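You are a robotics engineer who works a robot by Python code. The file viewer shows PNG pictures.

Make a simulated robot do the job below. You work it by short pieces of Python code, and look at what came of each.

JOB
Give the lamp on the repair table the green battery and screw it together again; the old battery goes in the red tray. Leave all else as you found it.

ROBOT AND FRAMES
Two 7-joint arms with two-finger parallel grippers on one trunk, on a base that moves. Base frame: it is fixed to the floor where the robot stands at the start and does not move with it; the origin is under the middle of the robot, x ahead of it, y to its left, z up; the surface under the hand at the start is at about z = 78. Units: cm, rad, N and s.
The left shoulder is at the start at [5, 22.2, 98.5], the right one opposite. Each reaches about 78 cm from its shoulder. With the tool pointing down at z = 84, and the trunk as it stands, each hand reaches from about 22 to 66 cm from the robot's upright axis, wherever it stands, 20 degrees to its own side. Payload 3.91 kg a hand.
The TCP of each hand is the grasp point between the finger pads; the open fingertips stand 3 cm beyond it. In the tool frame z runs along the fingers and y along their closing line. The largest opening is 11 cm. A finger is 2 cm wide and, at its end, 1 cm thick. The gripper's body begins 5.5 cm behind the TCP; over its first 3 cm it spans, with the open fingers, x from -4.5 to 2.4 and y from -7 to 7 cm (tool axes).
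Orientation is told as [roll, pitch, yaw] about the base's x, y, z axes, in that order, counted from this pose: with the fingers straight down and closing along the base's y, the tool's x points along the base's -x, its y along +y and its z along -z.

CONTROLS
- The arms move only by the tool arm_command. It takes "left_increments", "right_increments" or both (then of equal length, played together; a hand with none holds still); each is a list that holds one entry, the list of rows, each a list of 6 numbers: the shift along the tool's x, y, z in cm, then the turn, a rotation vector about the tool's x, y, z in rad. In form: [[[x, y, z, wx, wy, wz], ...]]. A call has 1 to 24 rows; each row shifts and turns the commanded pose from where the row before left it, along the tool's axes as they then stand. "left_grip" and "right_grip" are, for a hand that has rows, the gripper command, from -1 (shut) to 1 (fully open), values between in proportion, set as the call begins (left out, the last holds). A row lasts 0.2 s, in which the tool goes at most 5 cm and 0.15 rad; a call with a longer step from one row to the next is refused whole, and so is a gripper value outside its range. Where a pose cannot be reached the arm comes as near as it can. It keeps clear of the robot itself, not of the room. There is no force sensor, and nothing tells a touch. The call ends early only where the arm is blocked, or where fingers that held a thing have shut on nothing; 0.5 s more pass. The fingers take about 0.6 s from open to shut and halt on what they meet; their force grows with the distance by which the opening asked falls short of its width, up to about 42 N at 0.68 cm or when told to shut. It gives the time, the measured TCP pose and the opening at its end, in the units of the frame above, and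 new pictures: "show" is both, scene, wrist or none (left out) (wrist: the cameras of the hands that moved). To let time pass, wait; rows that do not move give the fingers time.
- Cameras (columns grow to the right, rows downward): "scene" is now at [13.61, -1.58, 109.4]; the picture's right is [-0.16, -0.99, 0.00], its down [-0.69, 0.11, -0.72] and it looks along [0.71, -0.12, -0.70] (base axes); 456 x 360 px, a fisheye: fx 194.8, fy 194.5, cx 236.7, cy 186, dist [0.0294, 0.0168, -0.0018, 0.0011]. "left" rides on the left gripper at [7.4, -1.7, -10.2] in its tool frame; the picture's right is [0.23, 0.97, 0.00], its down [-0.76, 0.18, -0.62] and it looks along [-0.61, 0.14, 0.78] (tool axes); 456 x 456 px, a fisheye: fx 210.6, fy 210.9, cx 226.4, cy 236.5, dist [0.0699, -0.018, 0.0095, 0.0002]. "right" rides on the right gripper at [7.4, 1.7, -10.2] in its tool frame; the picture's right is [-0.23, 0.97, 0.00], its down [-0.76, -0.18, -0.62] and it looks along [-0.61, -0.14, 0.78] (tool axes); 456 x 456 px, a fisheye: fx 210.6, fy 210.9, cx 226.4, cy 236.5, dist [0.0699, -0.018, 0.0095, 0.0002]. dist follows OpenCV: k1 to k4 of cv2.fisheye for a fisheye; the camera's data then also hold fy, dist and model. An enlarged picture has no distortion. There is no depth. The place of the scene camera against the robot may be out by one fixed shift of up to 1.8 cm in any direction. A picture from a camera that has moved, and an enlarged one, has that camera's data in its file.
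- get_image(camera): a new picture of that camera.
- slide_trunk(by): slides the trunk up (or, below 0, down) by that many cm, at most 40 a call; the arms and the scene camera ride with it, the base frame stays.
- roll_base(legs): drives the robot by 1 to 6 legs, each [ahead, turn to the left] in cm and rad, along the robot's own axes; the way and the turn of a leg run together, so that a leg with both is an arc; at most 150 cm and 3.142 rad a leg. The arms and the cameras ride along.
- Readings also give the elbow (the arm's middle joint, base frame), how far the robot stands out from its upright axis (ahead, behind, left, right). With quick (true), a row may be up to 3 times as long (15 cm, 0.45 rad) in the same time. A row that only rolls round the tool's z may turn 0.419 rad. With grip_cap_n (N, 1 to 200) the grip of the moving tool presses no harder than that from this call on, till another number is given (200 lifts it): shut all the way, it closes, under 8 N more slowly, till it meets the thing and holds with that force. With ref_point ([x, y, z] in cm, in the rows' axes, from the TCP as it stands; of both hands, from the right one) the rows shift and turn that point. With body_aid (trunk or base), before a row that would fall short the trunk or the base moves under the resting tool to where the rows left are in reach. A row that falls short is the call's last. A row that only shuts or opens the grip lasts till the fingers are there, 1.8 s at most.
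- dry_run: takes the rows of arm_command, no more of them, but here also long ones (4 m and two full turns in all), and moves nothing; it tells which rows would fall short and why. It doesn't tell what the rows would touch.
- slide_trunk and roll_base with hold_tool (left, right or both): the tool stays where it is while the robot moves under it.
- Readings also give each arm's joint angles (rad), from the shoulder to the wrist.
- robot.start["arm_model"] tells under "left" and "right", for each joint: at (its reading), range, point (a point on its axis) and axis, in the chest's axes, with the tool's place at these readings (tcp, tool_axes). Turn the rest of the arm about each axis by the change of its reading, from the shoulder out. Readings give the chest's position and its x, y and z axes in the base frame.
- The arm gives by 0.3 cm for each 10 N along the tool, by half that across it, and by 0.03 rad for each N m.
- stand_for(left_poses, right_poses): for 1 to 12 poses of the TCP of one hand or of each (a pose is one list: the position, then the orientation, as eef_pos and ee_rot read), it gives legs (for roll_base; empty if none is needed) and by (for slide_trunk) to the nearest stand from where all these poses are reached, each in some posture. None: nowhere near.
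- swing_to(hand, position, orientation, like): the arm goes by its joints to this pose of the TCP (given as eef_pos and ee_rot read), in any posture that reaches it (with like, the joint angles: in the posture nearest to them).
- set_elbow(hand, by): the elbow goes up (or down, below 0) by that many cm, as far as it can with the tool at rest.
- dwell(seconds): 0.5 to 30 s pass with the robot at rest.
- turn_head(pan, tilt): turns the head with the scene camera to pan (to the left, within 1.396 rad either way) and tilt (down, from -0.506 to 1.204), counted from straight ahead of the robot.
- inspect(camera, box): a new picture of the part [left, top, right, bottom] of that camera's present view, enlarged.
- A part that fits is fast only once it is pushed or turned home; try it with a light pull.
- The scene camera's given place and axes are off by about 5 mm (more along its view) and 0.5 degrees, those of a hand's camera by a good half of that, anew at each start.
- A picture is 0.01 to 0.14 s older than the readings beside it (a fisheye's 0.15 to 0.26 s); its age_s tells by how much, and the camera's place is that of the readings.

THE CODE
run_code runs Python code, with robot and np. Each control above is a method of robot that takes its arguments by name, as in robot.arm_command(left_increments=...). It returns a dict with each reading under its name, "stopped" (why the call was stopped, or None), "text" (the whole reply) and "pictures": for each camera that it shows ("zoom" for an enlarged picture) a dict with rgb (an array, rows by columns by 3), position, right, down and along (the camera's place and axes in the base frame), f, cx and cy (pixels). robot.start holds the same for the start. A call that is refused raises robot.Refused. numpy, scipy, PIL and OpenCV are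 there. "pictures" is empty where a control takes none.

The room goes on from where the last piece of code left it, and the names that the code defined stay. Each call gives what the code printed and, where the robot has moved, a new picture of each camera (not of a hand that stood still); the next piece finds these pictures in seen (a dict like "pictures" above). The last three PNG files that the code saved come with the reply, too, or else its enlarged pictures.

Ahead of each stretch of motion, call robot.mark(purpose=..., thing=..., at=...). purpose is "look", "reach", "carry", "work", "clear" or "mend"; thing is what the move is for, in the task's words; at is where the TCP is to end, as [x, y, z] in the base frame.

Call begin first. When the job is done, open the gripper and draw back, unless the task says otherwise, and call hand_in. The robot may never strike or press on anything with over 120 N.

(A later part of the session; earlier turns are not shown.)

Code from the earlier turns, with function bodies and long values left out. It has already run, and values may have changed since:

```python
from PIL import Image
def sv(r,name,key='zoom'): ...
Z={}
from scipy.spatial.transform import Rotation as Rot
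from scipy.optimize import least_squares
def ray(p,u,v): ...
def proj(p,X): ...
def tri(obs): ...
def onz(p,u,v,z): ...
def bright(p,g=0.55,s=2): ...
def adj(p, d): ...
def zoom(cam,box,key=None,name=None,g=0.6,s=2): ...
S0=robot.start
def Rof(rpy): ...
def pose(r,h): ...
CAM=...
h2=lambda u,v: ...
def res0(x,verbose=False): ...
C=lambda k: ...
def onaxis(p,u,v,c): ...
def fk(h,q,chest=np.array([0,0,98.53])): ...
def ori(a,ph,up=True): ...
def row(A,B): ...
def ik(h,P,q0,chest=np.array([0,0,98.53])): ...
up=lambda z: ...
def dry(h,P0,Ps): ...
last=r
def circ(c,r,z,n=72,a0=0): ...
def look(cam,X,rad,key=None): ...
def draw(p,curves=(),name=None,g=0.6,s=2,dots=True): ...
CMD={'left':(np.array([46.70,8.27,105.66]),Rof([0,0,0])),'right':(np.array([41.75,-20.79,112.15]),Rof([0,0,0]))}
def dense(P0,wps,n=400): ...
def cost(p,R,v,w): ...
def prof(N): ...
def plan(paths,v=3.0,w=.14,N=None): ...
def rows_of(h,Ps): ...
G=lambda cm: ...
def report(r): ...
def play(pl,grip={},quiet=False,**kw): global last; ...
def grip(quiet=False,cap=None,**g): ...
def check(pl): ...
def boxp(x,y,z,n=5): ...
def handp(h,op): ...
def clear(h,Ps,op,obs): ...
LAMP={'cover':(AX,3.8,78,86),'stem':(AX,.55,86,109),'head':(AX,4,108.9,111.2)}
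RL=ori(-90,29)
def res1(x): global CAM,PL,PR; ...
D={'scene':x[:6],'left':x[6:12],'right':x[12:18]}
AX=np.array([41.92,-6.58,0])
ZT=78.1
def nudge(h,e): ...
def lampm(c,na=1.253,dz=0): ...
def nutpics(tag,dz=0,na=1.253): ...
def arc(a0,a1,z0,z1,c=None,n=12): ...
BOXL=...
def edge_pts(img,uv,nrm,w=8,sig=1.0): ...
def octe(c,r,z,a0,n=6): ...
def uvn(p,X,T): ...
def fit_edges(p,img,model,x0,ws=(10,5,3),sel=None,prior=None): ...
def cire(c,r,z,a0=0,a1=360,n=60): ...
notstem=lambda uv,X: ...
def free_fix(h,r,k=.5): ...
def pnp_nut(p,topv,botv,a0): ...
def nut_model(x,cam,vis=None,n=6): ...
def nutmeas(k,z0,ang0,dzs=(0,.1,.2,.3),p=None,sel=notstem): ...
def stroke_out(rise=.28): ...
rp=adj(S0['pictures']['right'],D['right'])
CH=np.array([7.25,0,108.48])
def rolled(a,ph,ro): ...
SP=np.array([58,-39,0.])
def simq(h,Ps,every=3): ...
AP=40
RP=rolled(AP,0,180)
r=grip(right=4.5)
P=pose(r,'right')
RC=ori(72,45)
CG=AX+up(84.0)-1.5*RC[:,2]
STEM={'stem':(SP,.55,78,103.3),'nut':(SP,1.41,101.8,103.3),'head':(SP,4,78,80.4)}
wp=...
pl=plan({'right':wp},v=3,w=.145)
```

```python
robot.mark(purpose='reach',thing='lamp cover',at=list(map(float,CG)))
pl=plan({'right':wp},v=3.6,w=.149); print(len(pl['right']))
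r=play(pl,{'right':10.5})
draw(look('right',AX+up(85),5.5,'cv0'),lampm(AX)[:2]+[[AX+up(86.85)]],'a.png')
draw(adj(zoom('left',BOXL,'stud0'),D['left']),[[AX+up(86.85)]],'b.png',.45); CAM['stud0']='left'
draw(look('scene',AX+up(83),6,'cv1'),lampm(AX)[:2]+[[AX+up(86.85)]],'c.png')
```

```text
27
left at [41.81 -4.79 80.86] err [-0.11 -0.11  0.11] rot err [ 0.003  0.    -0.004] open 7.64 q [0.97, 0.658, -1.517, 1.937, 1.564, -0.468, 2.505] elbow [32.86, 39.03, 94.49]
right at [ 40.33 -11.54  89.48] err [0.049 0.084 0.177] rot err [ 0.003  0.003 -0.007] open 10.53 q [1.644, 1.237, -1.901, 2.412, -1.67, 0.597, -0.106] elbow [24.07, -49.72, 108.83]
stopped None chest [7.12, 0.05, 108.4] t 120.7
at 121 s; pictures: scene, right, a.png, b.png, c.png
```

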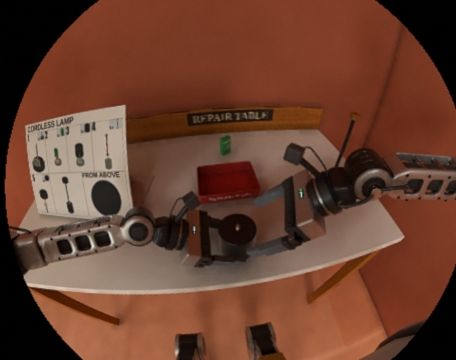

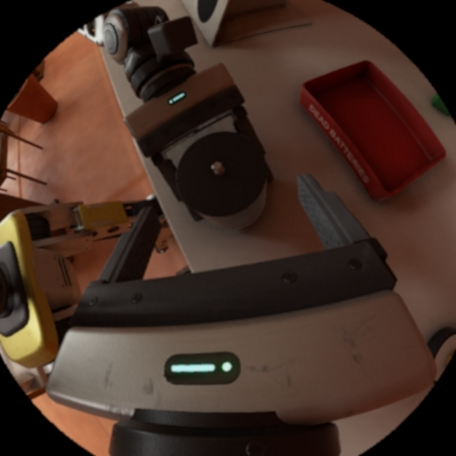

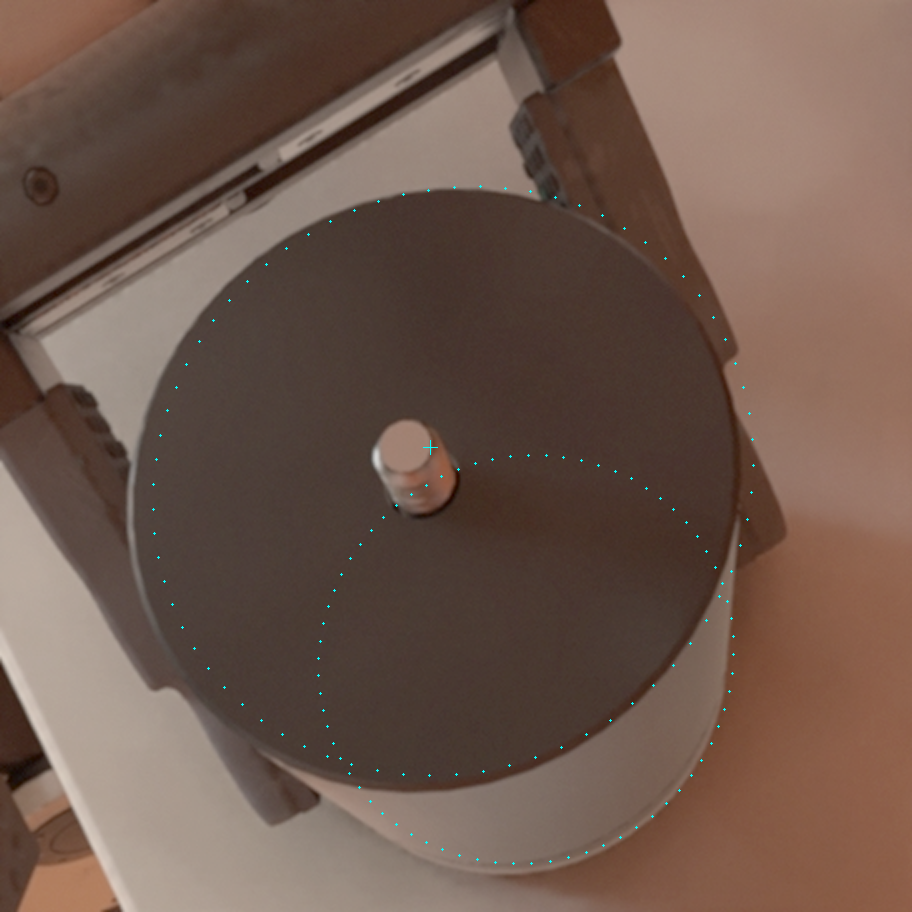

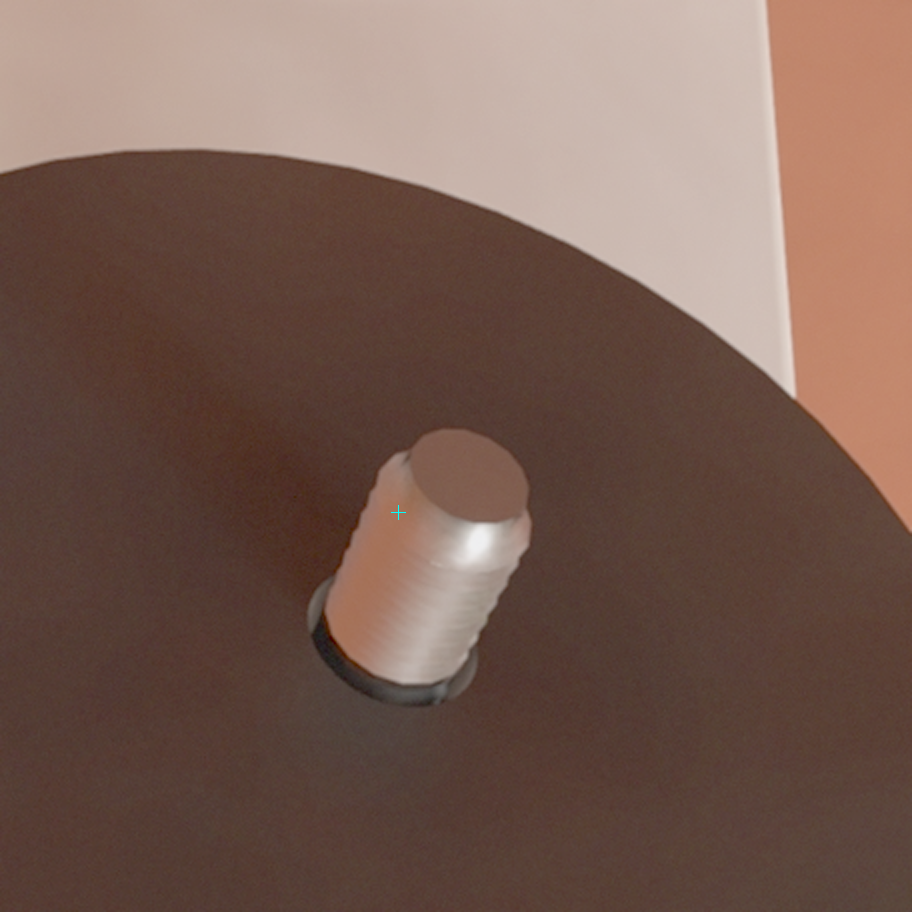

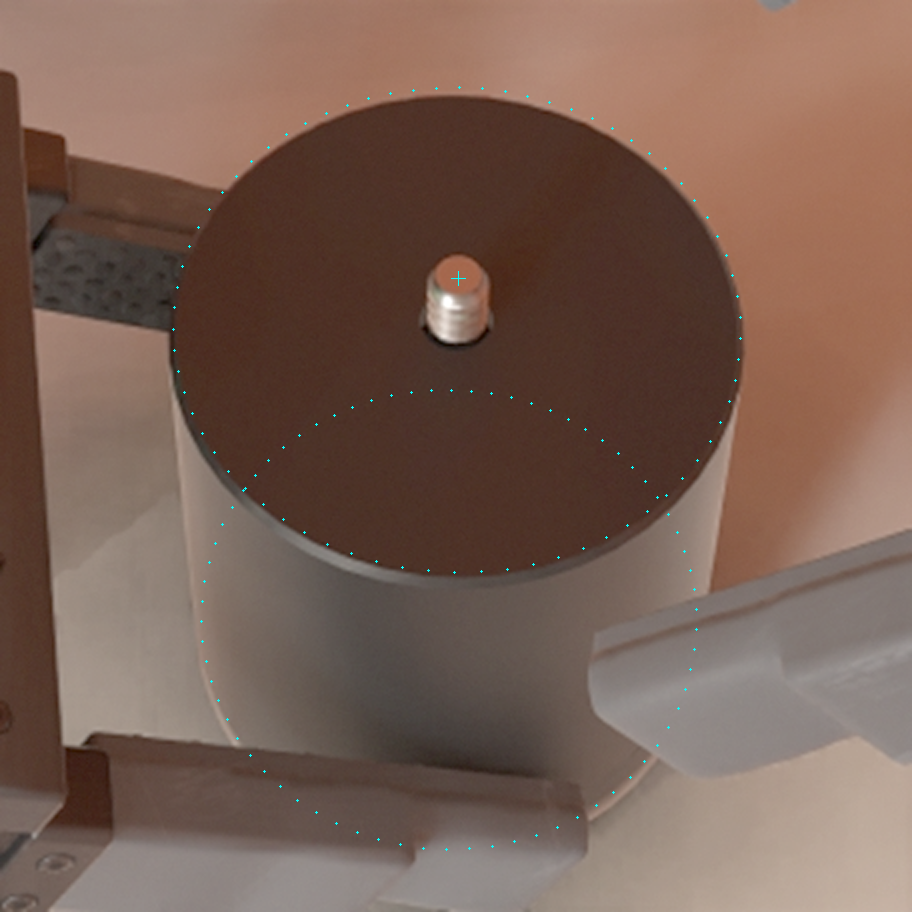

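```python
X,e=tri([(C('cv0'),*h2(406,446)),(C('stud0'),*h2(469,475)),(C('cv1'),*h2(458,274))]); print(X,e)
for k,uv in (('cv0',(406,446)),('stud0',(469,475)),('cv1',(458,274))): print(k,onz(C(k),*h2(*uv),X[2]))
free_fix('right',r)
AX2=np.array([41.72,-6.6,0]); CG=AX2+up(84.0)-1.5*RC[:,2]
r=play(plan({'right':[(CG,RC)]},v=1.5))
p=adj(zoom('right',[140,145,310,300],'cv2'),D['right']); CAM['cv2']='right'
P=pose(r,'right'); cc=P[0]+1.5*P[1][:,2]
draw(p,[circ(cc,3.8,86.05),[np.r_[cc[:2],X[2]]]],'a.png')
```

```text
[41.696 -6.555 87.185] [0.03890902554821528, 0.025674757346557057, 0.051144680981822184]
cv0 [41.67  -6.588 87.185]
stud0 [41.684 -6.524 87.185]
cv1 [41.756 -6.547 87.185]
left at [41.8  -4.79 80.86] err [-0.12 -0.11  0.11] rot err [ 0.003 -0.    -0.006] open 7.64 q [0.97, 0.658, -1.517, 1.937, 1.566, -0.466, 2.501] elbow [32.86, 39.03, 94.49]
right at [41.37 -7.68 84.95] err [-0.022 -0.071 -0.111] rot err [ 0.003  0.003 -0.006] open 10.53 q [1.484, 1.037, -1.897, 2.323, -2.002, 0.531, 0.162] elbow [28.89, -47.05, 106.4]
stopped None chest [7.12, 0.04, 108.4] t 122.3
at 122 s; pictures: scene, right, a.png
```

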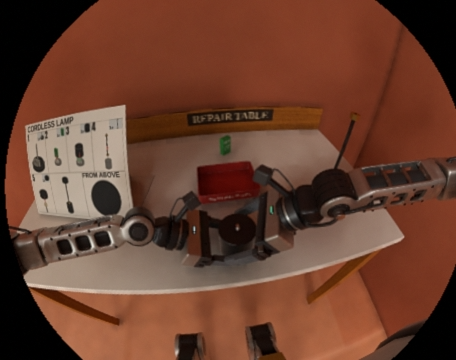

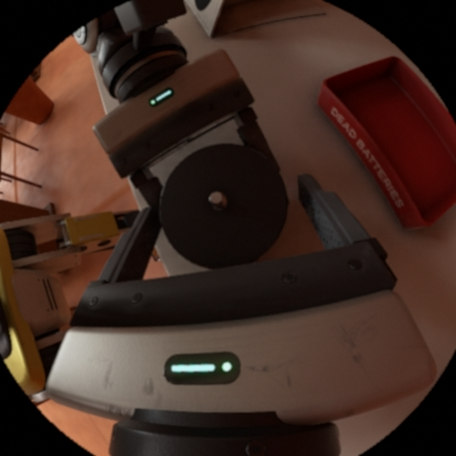

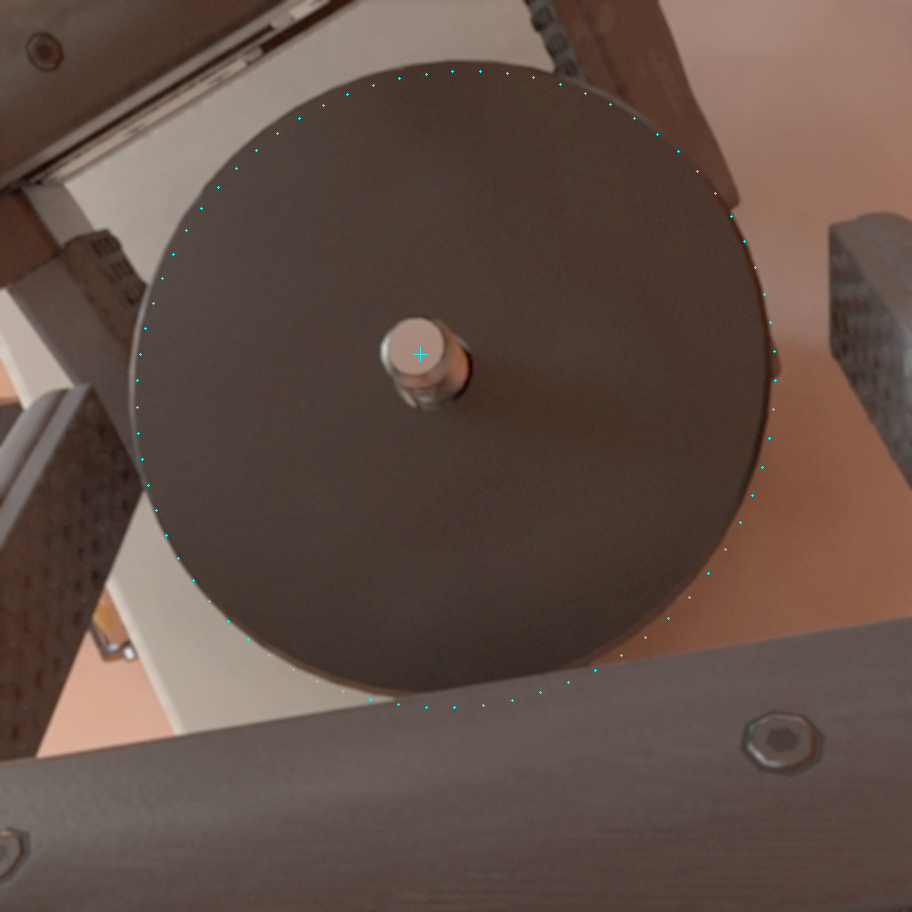

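```python
robot.mark(purpose='carry',thing='lamp cover',at=list(map(float,CG+up(9.2))))
r=grip(left=8.6,right=0,cap=25)
BOXR=[140,145,310,300]
zoom('right',BOXR,'cv3'); CAM['cv3']='right'; CGread=pose(r,'right')
zoom('left',BOXL,'stud1'); CAM['stud1']='left'
zoom('left',[160,195,315,290],'f3'); CAM['f3']='left'
r=play(plan({'right':[(CG+up(1.6),RC)]},v=.5))
zoom('right',BOXR,'cv4'); CAM['cv4']='right'
Image.fromarray(np.hstack([bright(Z[k],.5,1) for k in ('cv3','stud1','cv4')])).save('a.png')
draw(look('scene',AX+up(81),6,'cv5'),lampm(AX2)[:1],'b.png')
```

```text
left at [41.81 -4.79 80.85] err [-0.11 -0.11  0.1 ] rot err [ 0.003  0.    -0.006] open 8.62 q [0.97, 0.656, -1.517, 1.937, 1.566, -0.468, 2.503] elbow [32.86, 39.03, 94.49]
right at [41.41 -7.68 84.97] err [ 0.018 -0.071 -0.091] rot err [ 0.001 -0.003 -0.006] open 7.6 q [1.48, 1.037, -1.894, 2.325, -2.012, 0.532, 0.166] elbow [28.81, -46.81, 106.3]
stopped None chest [7.13, 0.05, 108.4] t 123.6
left at [41.81 -4.78 80.85] err [-0.11 -0.1   0.1 ] rot err [ 0.004 -0.    -0.003] open 8.62 q [0.97, 0.658, -1.517, 1.937, 1.566, -0.468, 2.503] elbow [32.86, 39.03, 94.49]
right at [41.43 -7.61 86.53] err [ 0.038 -0.001 -0.131] rot err [ 0.001 -0.002 -0.004] open 7.6 q [1.518, 1.045, -1.876, 2.344, -1.95, 0.559, 0.15] elbow [28.59, -47.09, 107.15]
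stopped None chest [7.11, 0.05, 108.4] t 124.9
at 125 s; pictures: scene, right, left, a.png, b.png
```

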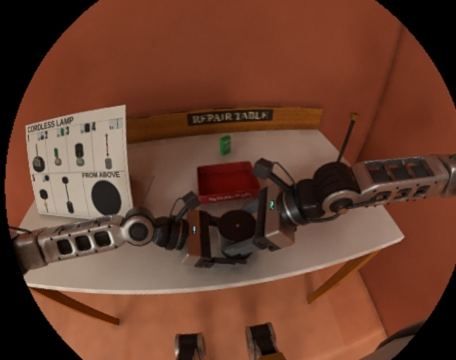

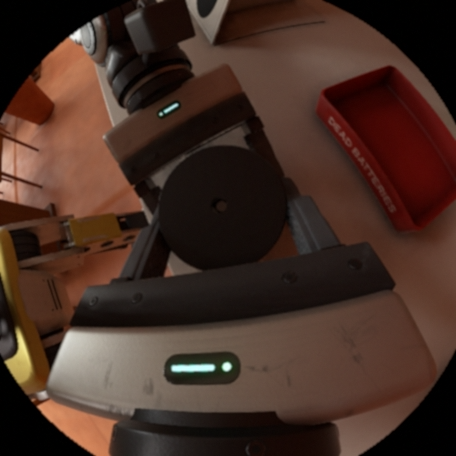

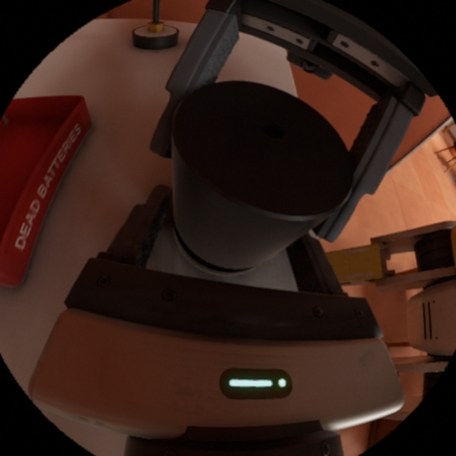

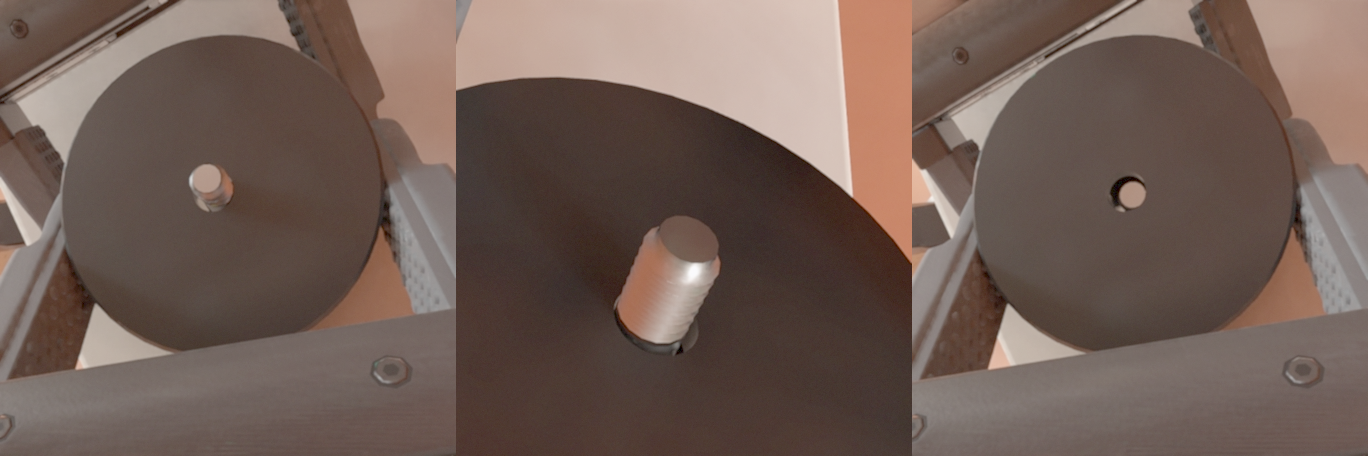

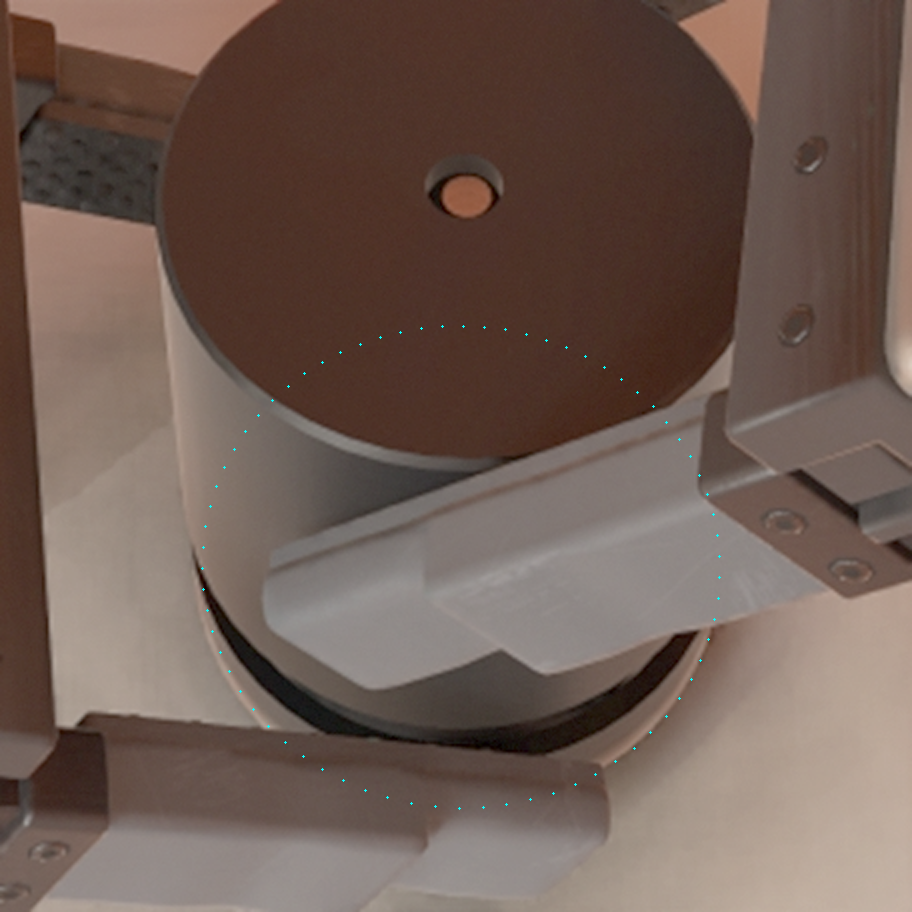

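```python
r=play(plan({'right':[(CG+up(8.6),RC),(CG+[0.3,-2.5,9.6],RC),(CG+[1.0,-8,9.2],RC)]},v=1.6))
draw(look('scene',AX+up(82),6,'ob0'),lampm(AX2)[:1],'a.png')
draw(look('left',AX+up(82),5,'ob1'),lampm(AX2)[:1],'b.png')
P=pose(r,'right'); cc=P[0]+1.5*P[1][:,2]; zc=P[0][2]+1.1
draw(look('scene',np.r_[cc[:2],zc-3],6,'ob2'),[circ(cc,3.8,zc-.05),circ(cc,3.8,zc-6.7)],'c.png')
```

```text
left at [41.81 -4.79 80.85] err [-0.11 -0.11  0.1 ] rot err [ 0.004 -0.    -0.004] open 8.62 q [0.969, 0.656, -1.517, 1.936, 1.567, -0.466, 2.501] elbow [32.86, 39.03, 94.49]
right at [ 42.35 -15.53  94.27] err [-0.042  0.079  0.009] rot err [ 0.001 -0.002 -0.006] open 7.6 q [1.691, 1.365, -1.733, 2.339, -1.302, 0.773, -0.401] elbow [20.13, -50.73, 109.04]
stopped None chest [7.11, 0.05, 108.43] t 127.6
at 128 s; pictures: scene, right, a.png, b.png, c.png
```

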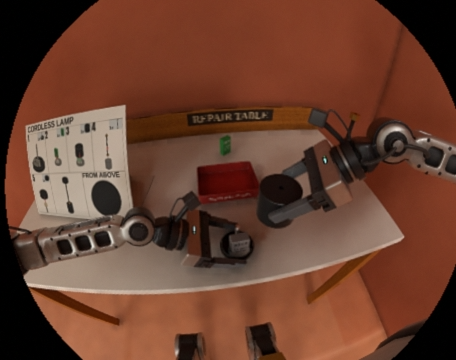

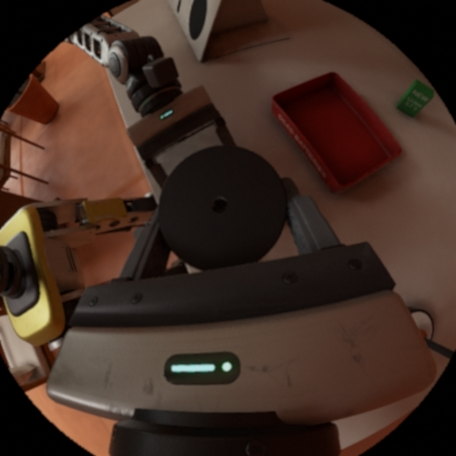

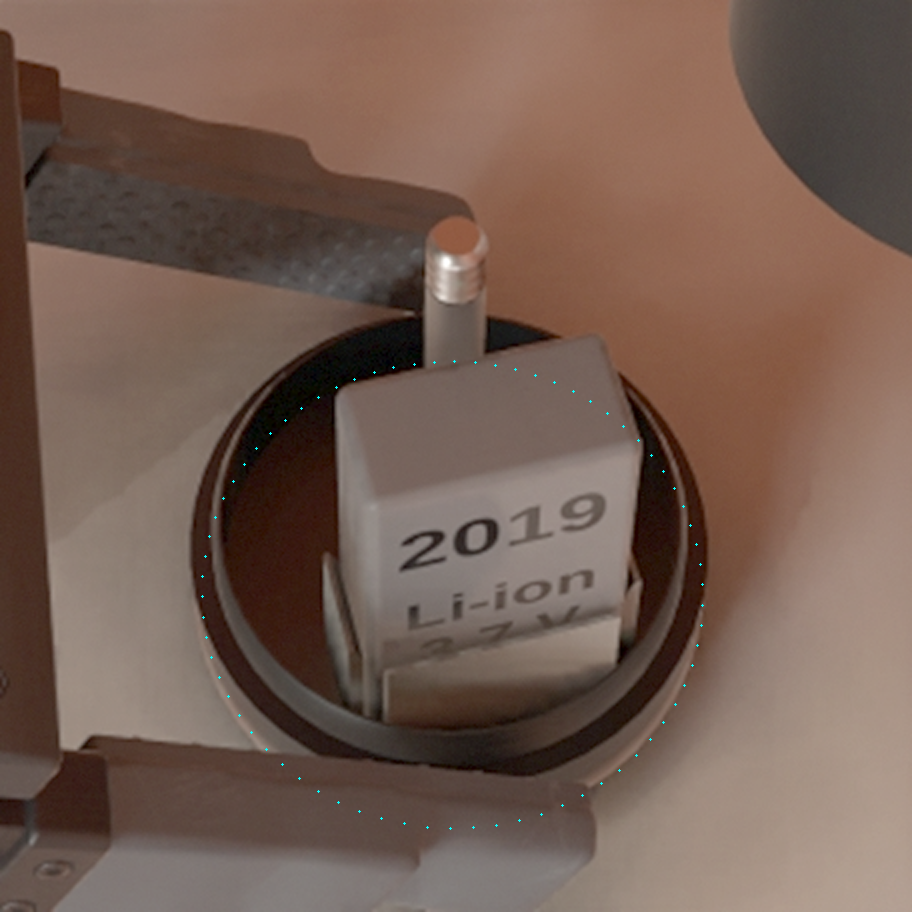

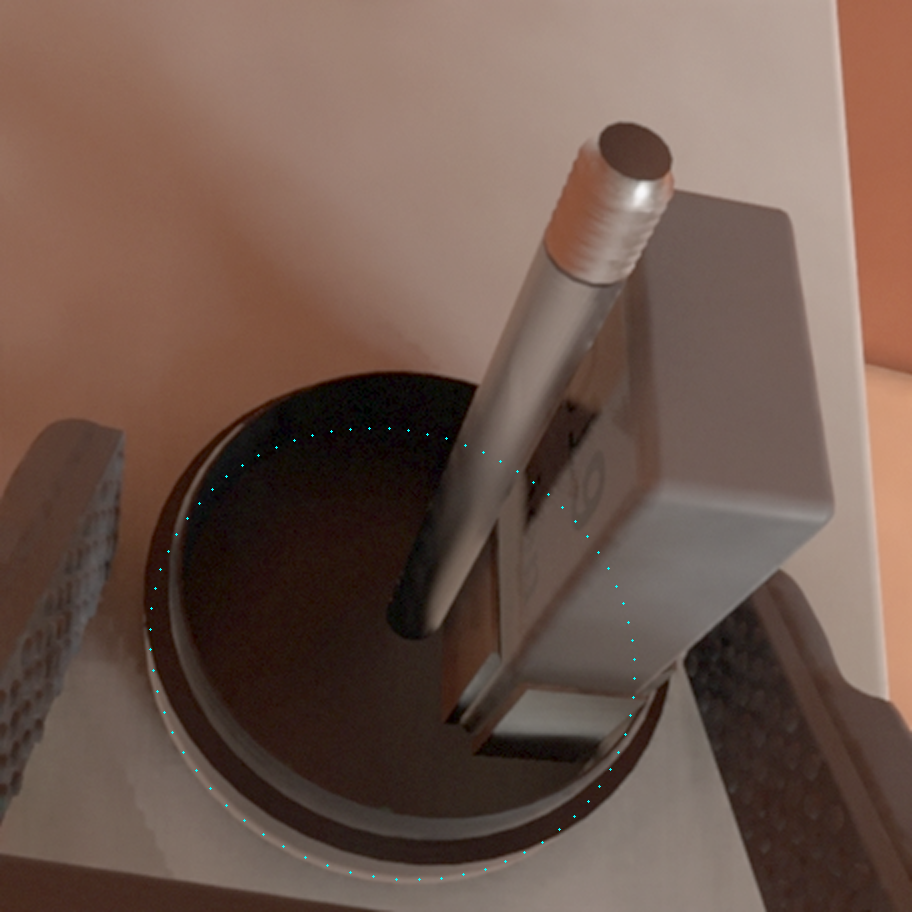

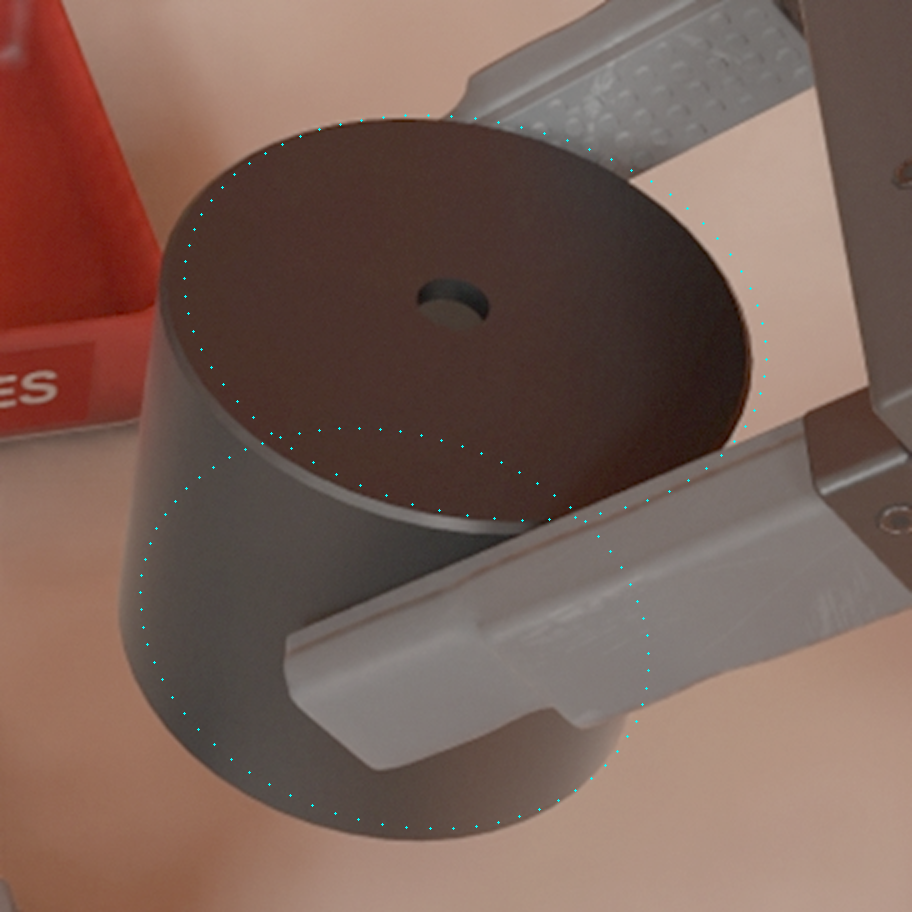

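```python
s_=[(333,389),(603,333),(643,441),(374,502)]; l_=[(659,493),(650,184),(792,211),(838,512)]
T_=[tri([(C('ob0'),*h2(*a)),(C('ob1'),*h2(*b))]) for a,b in zip(s_,l_)]
for t in T_: print(t)
OB=np.array([t[0] for t in T_]); print('centre',OB.mean(0))
for k,pts in (('ob0',s_),('ob1',l_)):
    Pq=np.array([onz(C(k),*h2(*uv),OB[:,2].mean()) for uv in pts]); d=(Pq[0]-Pq[1]+Pq[3]-Pq[2])/2
    print(k,Pq.mean(0),np.linalg.norm(d),np.linalg.norm(Pq[0]-Pq[3]+Pq[1]-Pq[2])/2,np.degrees(np.arctan2(d[1],d[0]))-90)
print('stud',tri([(C('ob0'),*h2(456,235)),(C('ob1'),*h2(636,150))]))
# foot step ring and cover height
ring_s=[(192,550),(708,555),(230,420),(320,343),(660,410),(230,680),(300,745),(560,772),(660,700)]
ring_l=[(145,600),(190,465),(280,395),(400,371),(200,770),(300,843),(430,864),(560,830),(650,735)]
def f(x): return [np.hypot(*(onz(C(k),*h2(*uv),x[2])[:2]-x[:2]))-3.8 for k,l in (('ob0',ring_s),('ob1',ring_l)) for uv in l]
print('ring',least_squares(f,[41.7,-6.6,79.4]).x)
ct=[(160,290),(230,165),(400,118),(600,160),(720,270),(751,370),(250,445),(400,518),(490,527)]; cb=[(120,630),(170,735),(280,812),(420,840),(540,815),(610,760)]
def f(x): return [np.hypot(*(onz(C('ob2'),*h2(*uv),z)[:2]-x[:2]))-3.8 for z,l in ((x[2],ct),(x[3],cb)) for uv in l]
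print('cover',least_squares(f,[42.7,-14.6,95.3,88.6]).x,P[0])
```

```text
(array([40.745, -4.741, 85.53 ]), [0.011699076313594042, 0.011699076313593484])
(array([40.935, -8.345, 85.554]), [0.09004411486218165, 0.09004411486216685])
(array([39.362, -8.561, 85.464]), [0.06434856305448537, 0.06434856305448124])
(array([39.062, -5.011, 85.483]), [0.043544099012500795, 0.04354409901250386])
centre [40.026 -6.664 85.507]
ob0 [40.071 -6.703 85.507] 3.621501448040216 1.6894973986398705 4.72652388871748
ob1 [40.012 -6.602 85.507] 3.5214368366593605 1.5943256761230202 3.6529252858029793
stud (array([41.704, -6.503, 87.218]), [0.023623754237804988, 0.023623754237819334])
ring [41.72  -6.53  79.508]
cover [ 42.264 -14.053  95.696  89.081] [ 42.35 -15.53  94.27]
at 128 s; pictures: none, as the robot has not moved
```

```python
BC=np.array([40.03,-6.66,0]); BA=4.4; GB=np.array([79.22,-8.55,0]); GA=34.0
CP=np.array([47.5,-22.5,0]); CPT=CP+up(82.42)-1.5*RC[:,2]
for ph in (50,55,60,65):
    Rb=ori(BA,ph); Rg=ori(GA,ph); b=BC+up(84.1)-1.6*Rb[:,2]; g=GB+up(83.1)-1.6*Rg[:,2]; Rt=ori(20,ph); tt=np.array([62.4,-7,83.5])-1.6*Rt[:,2]
    wp=[(CPT+up(2),RC),(CPT,RC),(CPT-3*RC[:,2]+up(4.5),RC),(np.array([40,-13,91]),ori(30,ph)),(b-3*Rb[:,2]+up(2),Rb),(b,Rb),(b+up(4),Rb),(b+up(9.5),Rb),(tt+up(7),Rt),(tt,Rt),(tt+up(6),Rt),(g-3*Rg[:,2]+up(2),Rg),(g,Rg),(g+up(3),Rg),(g+[-6,0,8],Rg),(b+up(9.5),Rb),(b,Rb)]
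    print(ph,dry('right',CMD['right'],wp)['text'])
    if ph==60: simq('right',plan({'right':wp})['right'],4)
```

```text
50 right hand would fall short: row 4, 5, 6, 7, 8, 9, 16, 17 (row 4: joint 4 at its end (1 is at the shoulder); short by 5.1 cm and 0.262 rad; another posture of the arm reaches the last pose; with body_aid the robot looks for a place from which the rows are in reach)
55 right hand would fall short: row 4, 5, 6, 7, 8, 9 (row 4: joint 4 at its end (1 is at the shoulder); short by 4.5 cm and 0.227 rad; another posture of the arm reaches the last pose; with body_aid the robot looks for a place from which the rows are in reach)
60 right hand would fall short: row 4, 5, 6, 7, 8, 13, 14 (row 4: joint 4 at its end (1 is at the shoulder); short by 3.6 cm and 0.192 rad; another posture of the arm reaches the last pose; with body_aid the robot looks for a place from which the rows are in reach)
0 [ 1.676  1.382 -1.735  2.294 -1.252  0.787 -0.498] 0.0 elb [ 20. -51. 109.] wr [ 39. -30. 107.]
4 [ 1.49   1.382 -1.812  1.995 -1.05   0.721 -1.004] 0.0 elb [ 20. -51. 107.] wr [ 43. -36.  99.]
8 [ 1.593  1.5   -1.742  2.127 -1.182  0.826 -0.702] 0.0 elb [ 16. -52. 108.] wr [ 41. -37. 104.]
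12 [ 1.649  1.152 -1.712  2.513 -1.973  1.1    0.832] 1.03 elb [ 26. -49. 109.] wr [ 34. -21. 107.]
16 [ 1.661  0.461 -1.741  2.513 -2.105  1.643  1.99 ] 0.08 elb [ 40. -34. 111.] wr [ 28.  -7. 106.]
20 [ 1.725  0.493 -1.665  2.477 -1.998  1.626  1.912] 0.0 elb [ 39. -35. 112.] wr [ 30.  -7. 109.]
24 [ 1.729  0.609 -1.645  2.189 -1.974  1.419  1.43 ] 0.0 elb [ 38. -38. 112.] wr [ 39.  -9. 111.]
28 [ 1.657  0.546 -1.66   1.727 -1.927  1.189  0.957] 0.0 elb [ 39. -36. 111.] wr [ 52. -10. 109.]
32 [ 1.58   0.533 -1.697  1.67  -1.985  1.098  0.912] 0.0 elb [ 39. -36. 108.] wr [ 53. -11. 105.]
36 [ 1.554  0.4   -1.604  1.166 -1.727  1.026  0.318] 0.0 elb [ 40. -32. 108.] wr [ 63. -13. 107.]
40 [ 1.439 -0.067 -1.433  0.139 -1.506  0.966 -0.468] 0.52 elb [ 42. -18. 105.] wr [ 70. -14. 101.]
44 [ 1.569  0.395 -1.542  1.124 -1.673  1.078  0.179] 0.0 elb [ 40. -32. 108.] wr [ 63. -14. 109.]
48 [ 1.635  0.622 -1.588  1.789 -1.889  1.203  0.818] 0.0 elb [ 38. -38. 110.] wr [ 51. -12. 110.]
52 [ 1.682  0.659 -1.582  2.248 -1.976  1.434  1.353] 0.0 elb [ 37. -39. 111.] wr [ 38. -10. 111.]
56 [ 1.655  0.495 -1.652  2.477 -2.052  1.661  1.901] 0.0 elb [ 39. -35. 111.] wr [ 30.  -7. 108.]
59 [ 1.524  0.478 -1.833  2.443 -2.308  1.608  1.94 ] 0.0 elb [ 40. -34. 107.] wr [ 30.  -7. 102.]
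65 right hand would fall short: row 4, 5, 12, 13, 14 (row 4: joint 4 at its end (1 is at the shoulder); short by 1.3 cm and 0.07 rad; another posture of the arm reaches the last pose; with body_aid the robot looks for a place from which the rows are in reach)
at 128 s; pictures: scene
```

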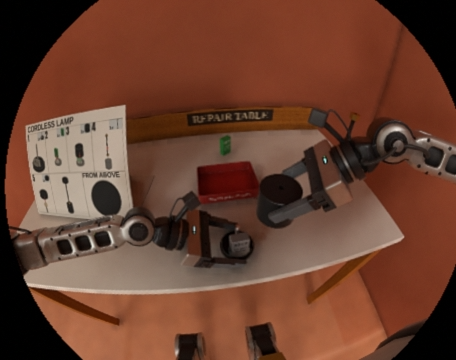

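```python
SH=np.array([2.5,1.2,0]); CP=np.array([48,-22.5,0]); CPT=CP+up(82.42)-1.5*RC[:,2]
for ph in (54,56,58):
    Rb=ori(BA,ph); Rg=ori(GA,ph); b=BC+SH+up(84.1)-1.6*Rb[:,2]; g=GB+up(83.1)-1.6*Rg[:,2]; Rt=ori(20,ph); tt=np.array([62.4,-7,83.5])-1.6*Rt[:,2]
    wp=[(CPT+up(2),RC),(CPT,RC),(CPT+up(5),ori(70,50)),(np.array([45,-11,91]),ori(30,ph+8)),(b+up(4),Rb),(b,Rb),(b+up(4),Rb),(b+up(9.5),Rb),(tt+up(7),Rt),(tt,Rt),(tt+up(6),Rt),(g-3*Rg[:,2]+up(2),Rg),(g,Rg),(g+[-.5,0,3],Rg),(g+[-6,0,8],Rg),(b+up(9.5),Rb),(b+[-.5,-.5,5],Rb),(b,Rb)]
    print(ph,dry('right',CMD['right'],wp)['text'])
print(clear('right',plan({'right':wp})['right'],10,STEM))
```

```text
54 every row is in reach
56 every row is in reach
58 right hand would fall short: row 13 (row 13: the arm is stretched; short by 0.7 cm and 0.0 rad; another posture of the arm reaches the last pose; with body_aid the robot looks for a place from which the rows are in reach)
{'stem': (7.44, 4), 'nut': (8.74, 4), 'head': (6.43, 5), 'table': 2.97}
at 128 s; pictures: scene
```

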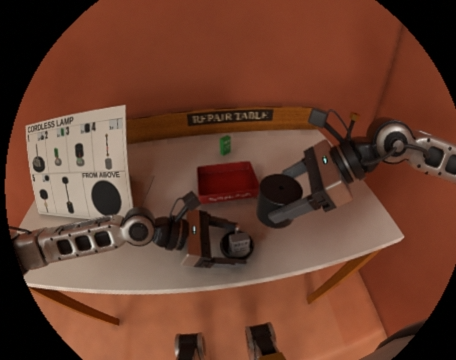

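```python
CP=np.array([47,-22,0]); CPT=CP+up(82.45)-1.5*RC[:,2]; print(CPT)
pr=plan({'right':[(CPT+up(3),RC),(CPT+up(.5),RC)]},v=1.6)['right']+[(CPT+up(.2),RC),(CPT,RC)]
n=len(pr); L0=CMD['left']; LG2=L0[0]+SH
pll=[L0]*4+[(L0[0]+SH*s,RL) for s in prof(n-4)[0]]
pl={'left':pll,'right':pr}; t=check(pl); print(n,t)
if 'short' not in t:
    robot.mark(purpose='carry',thing='lamp cover',at=list(map(float,CPT)))
    r=play(pl,{'left':0})
    zoom('right',BOXR,'cv6'); CAM['cv6']='right'
    Image.fromarray(np.hstack([bright(Z[k],.5,1) for k in ('cv4','cv6')])).save('a.png')
    draw(look('scene',CP+up(81),6,'cv7'),[circ(CP,3.8,ZT),circ(CP,3.8,ZT+6.55)],'b.png')
    draw(look('scene',AX+SH+up(82),6,'ob3'),[circ([41.72+SH[0],-6.53+SH[1]],3.8,79.5),np.vstack([OB,OB[:1]])+SH],'c.png')
```

```text
[ 46.672 -23.009  83.511]
13 every row is in reach
left at [44.35 -3.63 80.95] err [-0.07 -0.15  0.2 ] rot err [ 0.001  0.001 -0.007] open 7.65 q [0.955, 0.661, -1.45, 1.857, 1.731, -0.531, 2.325] elbow [32.34, 39.35, 94.23]
right at [ 46.69 -22.94  83.51] err [ 0.018  0.069 -0.001] rot err [ 0.001 -0.002 -0.006] open 7.6 q [1.497, 1.361, -1.895, 1.998, -1.056, 0.642, -1.026] elbow [20.16, -50.89, 107.04]
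stopped None chest [7.13, 0.02, 108.49] t 130.5
at 131 s; pictures: scene, right, left, a.png, b.png, c.png
```

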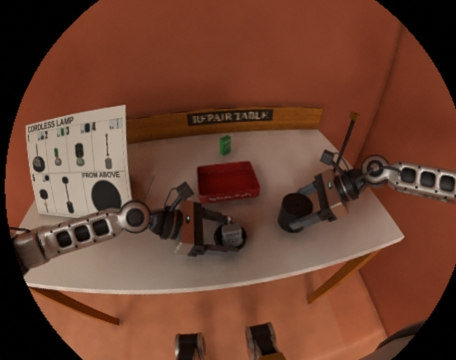

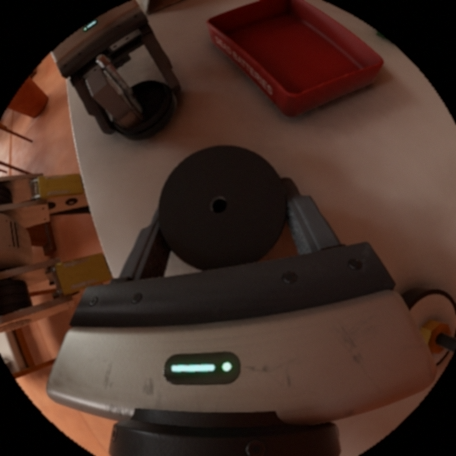

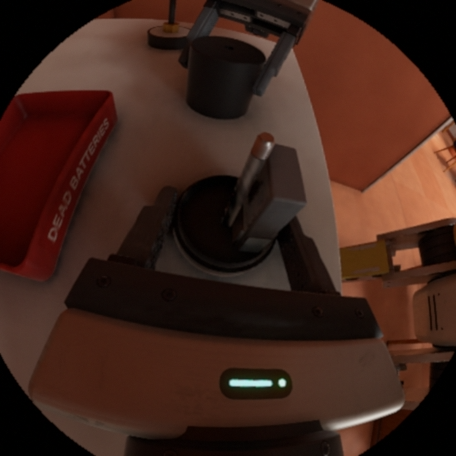

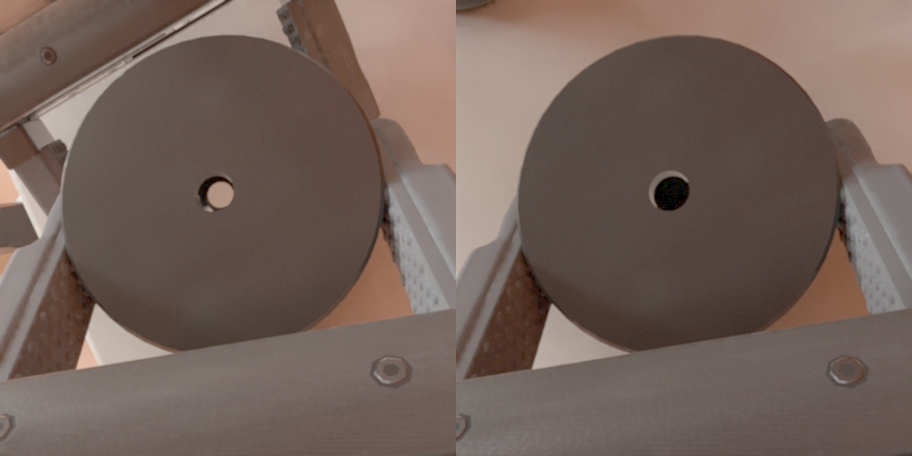

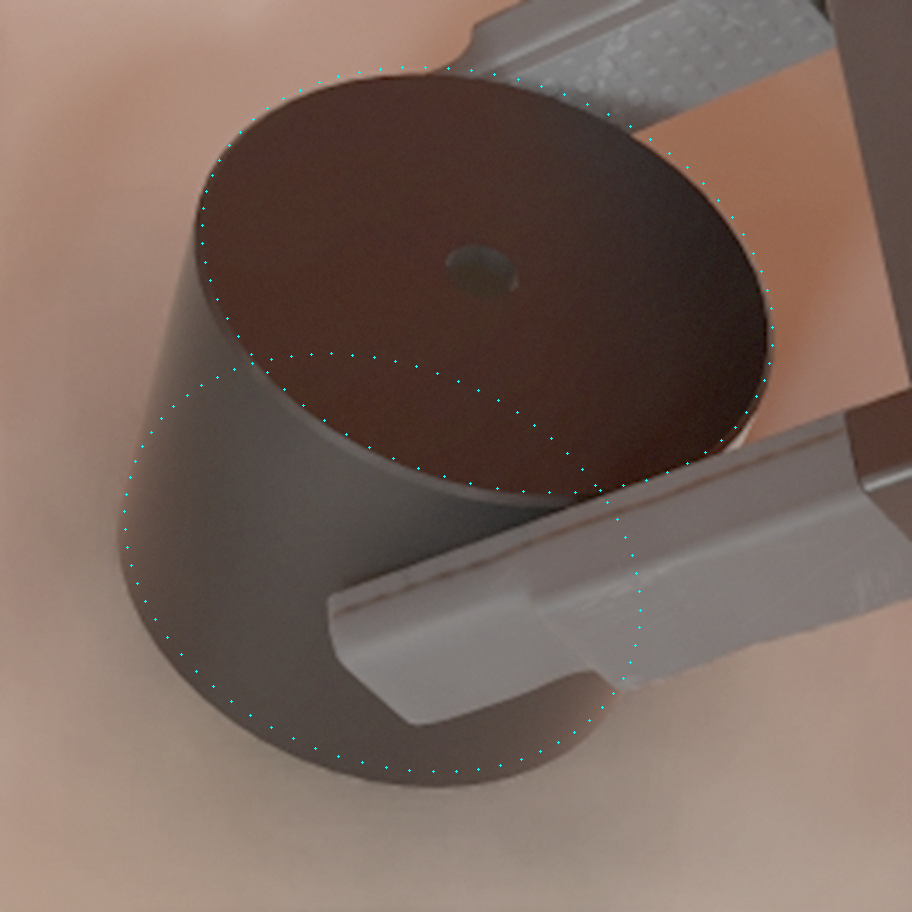

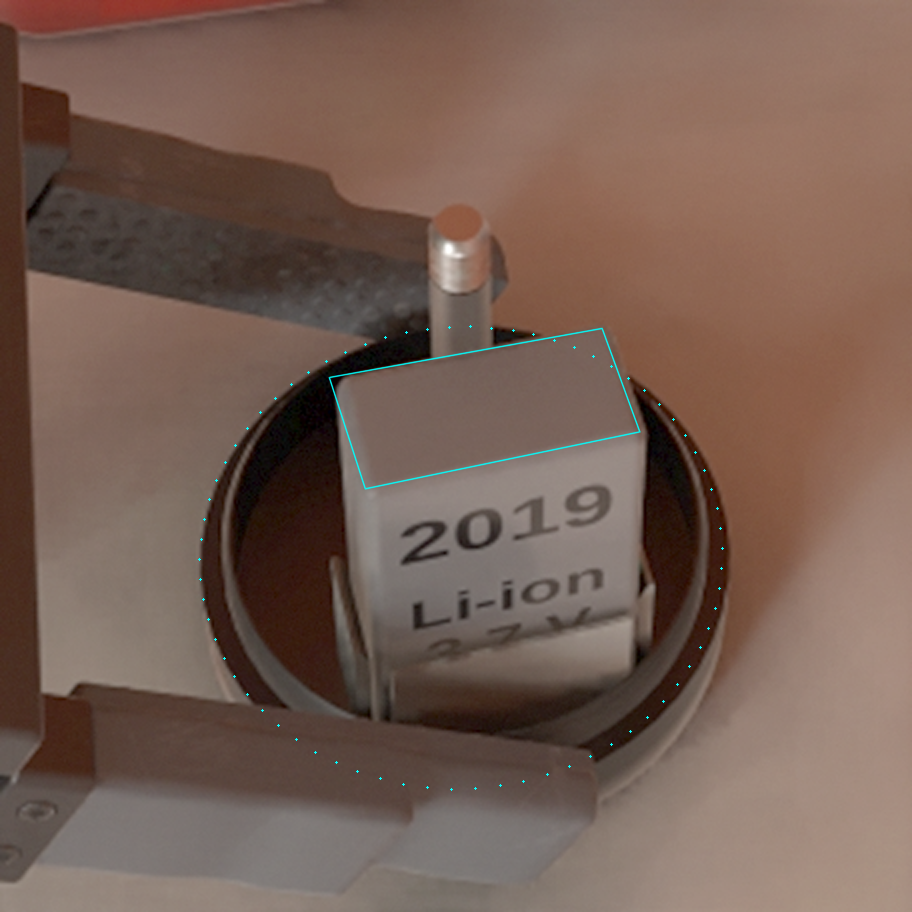

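```python
PH=54; Rb=ori(BA,PH); BC2=BC+SH+[0,-.05,0]; BG=BC2+up(84.1)-1.6*Rb[:,2]
robot.mark(purpose='clear',thing='lamp cover',at=list(map(float,CPT+up(5))))
r=grip(right=9.4,cap=200,quiet=True); CPread=pose(r,'right'); zoom('right',BOXR,'cv8'); CAM['cv8']='right'
wp=[(CPT+up(4.8),ori(70,47)),(np.array([45,-12,91.5]),ori(32,PH+6)),(BG+up(5),Rb)]
pl=plan({'right':wp,'left':[(LG2-up(.12),RL)]},v=2.5); t=check(pl); print(len(pl['right']),t,clear('right',pl['right'],9.4,{'cover':(CP,3.8,78,84.7),'post':(AX2+SH,.4,78,87.2),**STEM}))
def hh(pl,opr):
    from scipy.spatial import cKDTree
    T=cKDTree(CMD['left'][0]+handp('left',7.6)@CMD['left'][1].T)
    return [round(float(T.query(p+handp('right',opr)@R.T)[0].min()),1) for p,R in pl]
print(hh(pl['right'],9.4),hh([(BG,Rb)],6))
if 'short' not in t:
    robot.mark(purpose='reach',thing='old battery',at=list(map(float,BG)))
    r=play(pl)
    def batt(c,a,z0,z1,w=3.55,t=1.7):
        R=ori(a,0); n=R[:,2]; s=R[:,1]; V=np.array([c+i*t/2*n+j*w/2*s for i,j in ((1,1),(1,-1),(-1,-1),(-1,1),(1,1))]); V[:,2]=0
        return [V+up(z1),V+up(z0)]
    draw(look('right',BC2+up(83),4.5,'ob4'),batt(BC2,BA,79,85.5)[:1],'a.png')
    draw(look('left',BC2+up(82.5),4.5,'ob5'),batt(BC2,BA,79,85.5)[:1],'b.png')
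```

```text
13 every row is in reach {'cover': (0.89, 1), 'post': (1.54, 8), 'stem': (8.57, 0), 'nut': (9.89, 0), 'head': (7.75, 0), 'table': 3.84}
[12.3, 13.0, 13.5, 12.6, 11.2, 9.9, 8.9, 7.5, 5.6, 3.9, 2.7, 2.0, 1.6] [0.9]
left at [44.39 -3.62 80.94] err [-0.03 -0.14  0.31] rot err [-0.003  0.    -0.007] open 7.65 q [0.956, 0.661, -1.449, 1.859, 1.731, -0.532, 2.327] elbow [32.52, 38.92, 94.46]
right at [41.62 -5.58 90.39] err [ 0.028  0.002 -0.004] rot err [ 0.    -0.001 -0.006] open 9.41 q [1.686, 0.438, -1.782, 2.419, -2.213, 1.609, 1.948] elbow [39.89, -32.98, 111.43]
stopped None chest [7.08, 0.09, 108.36] t 134.8
at 135 s; pictures: scene, right, a.png, b.png
```

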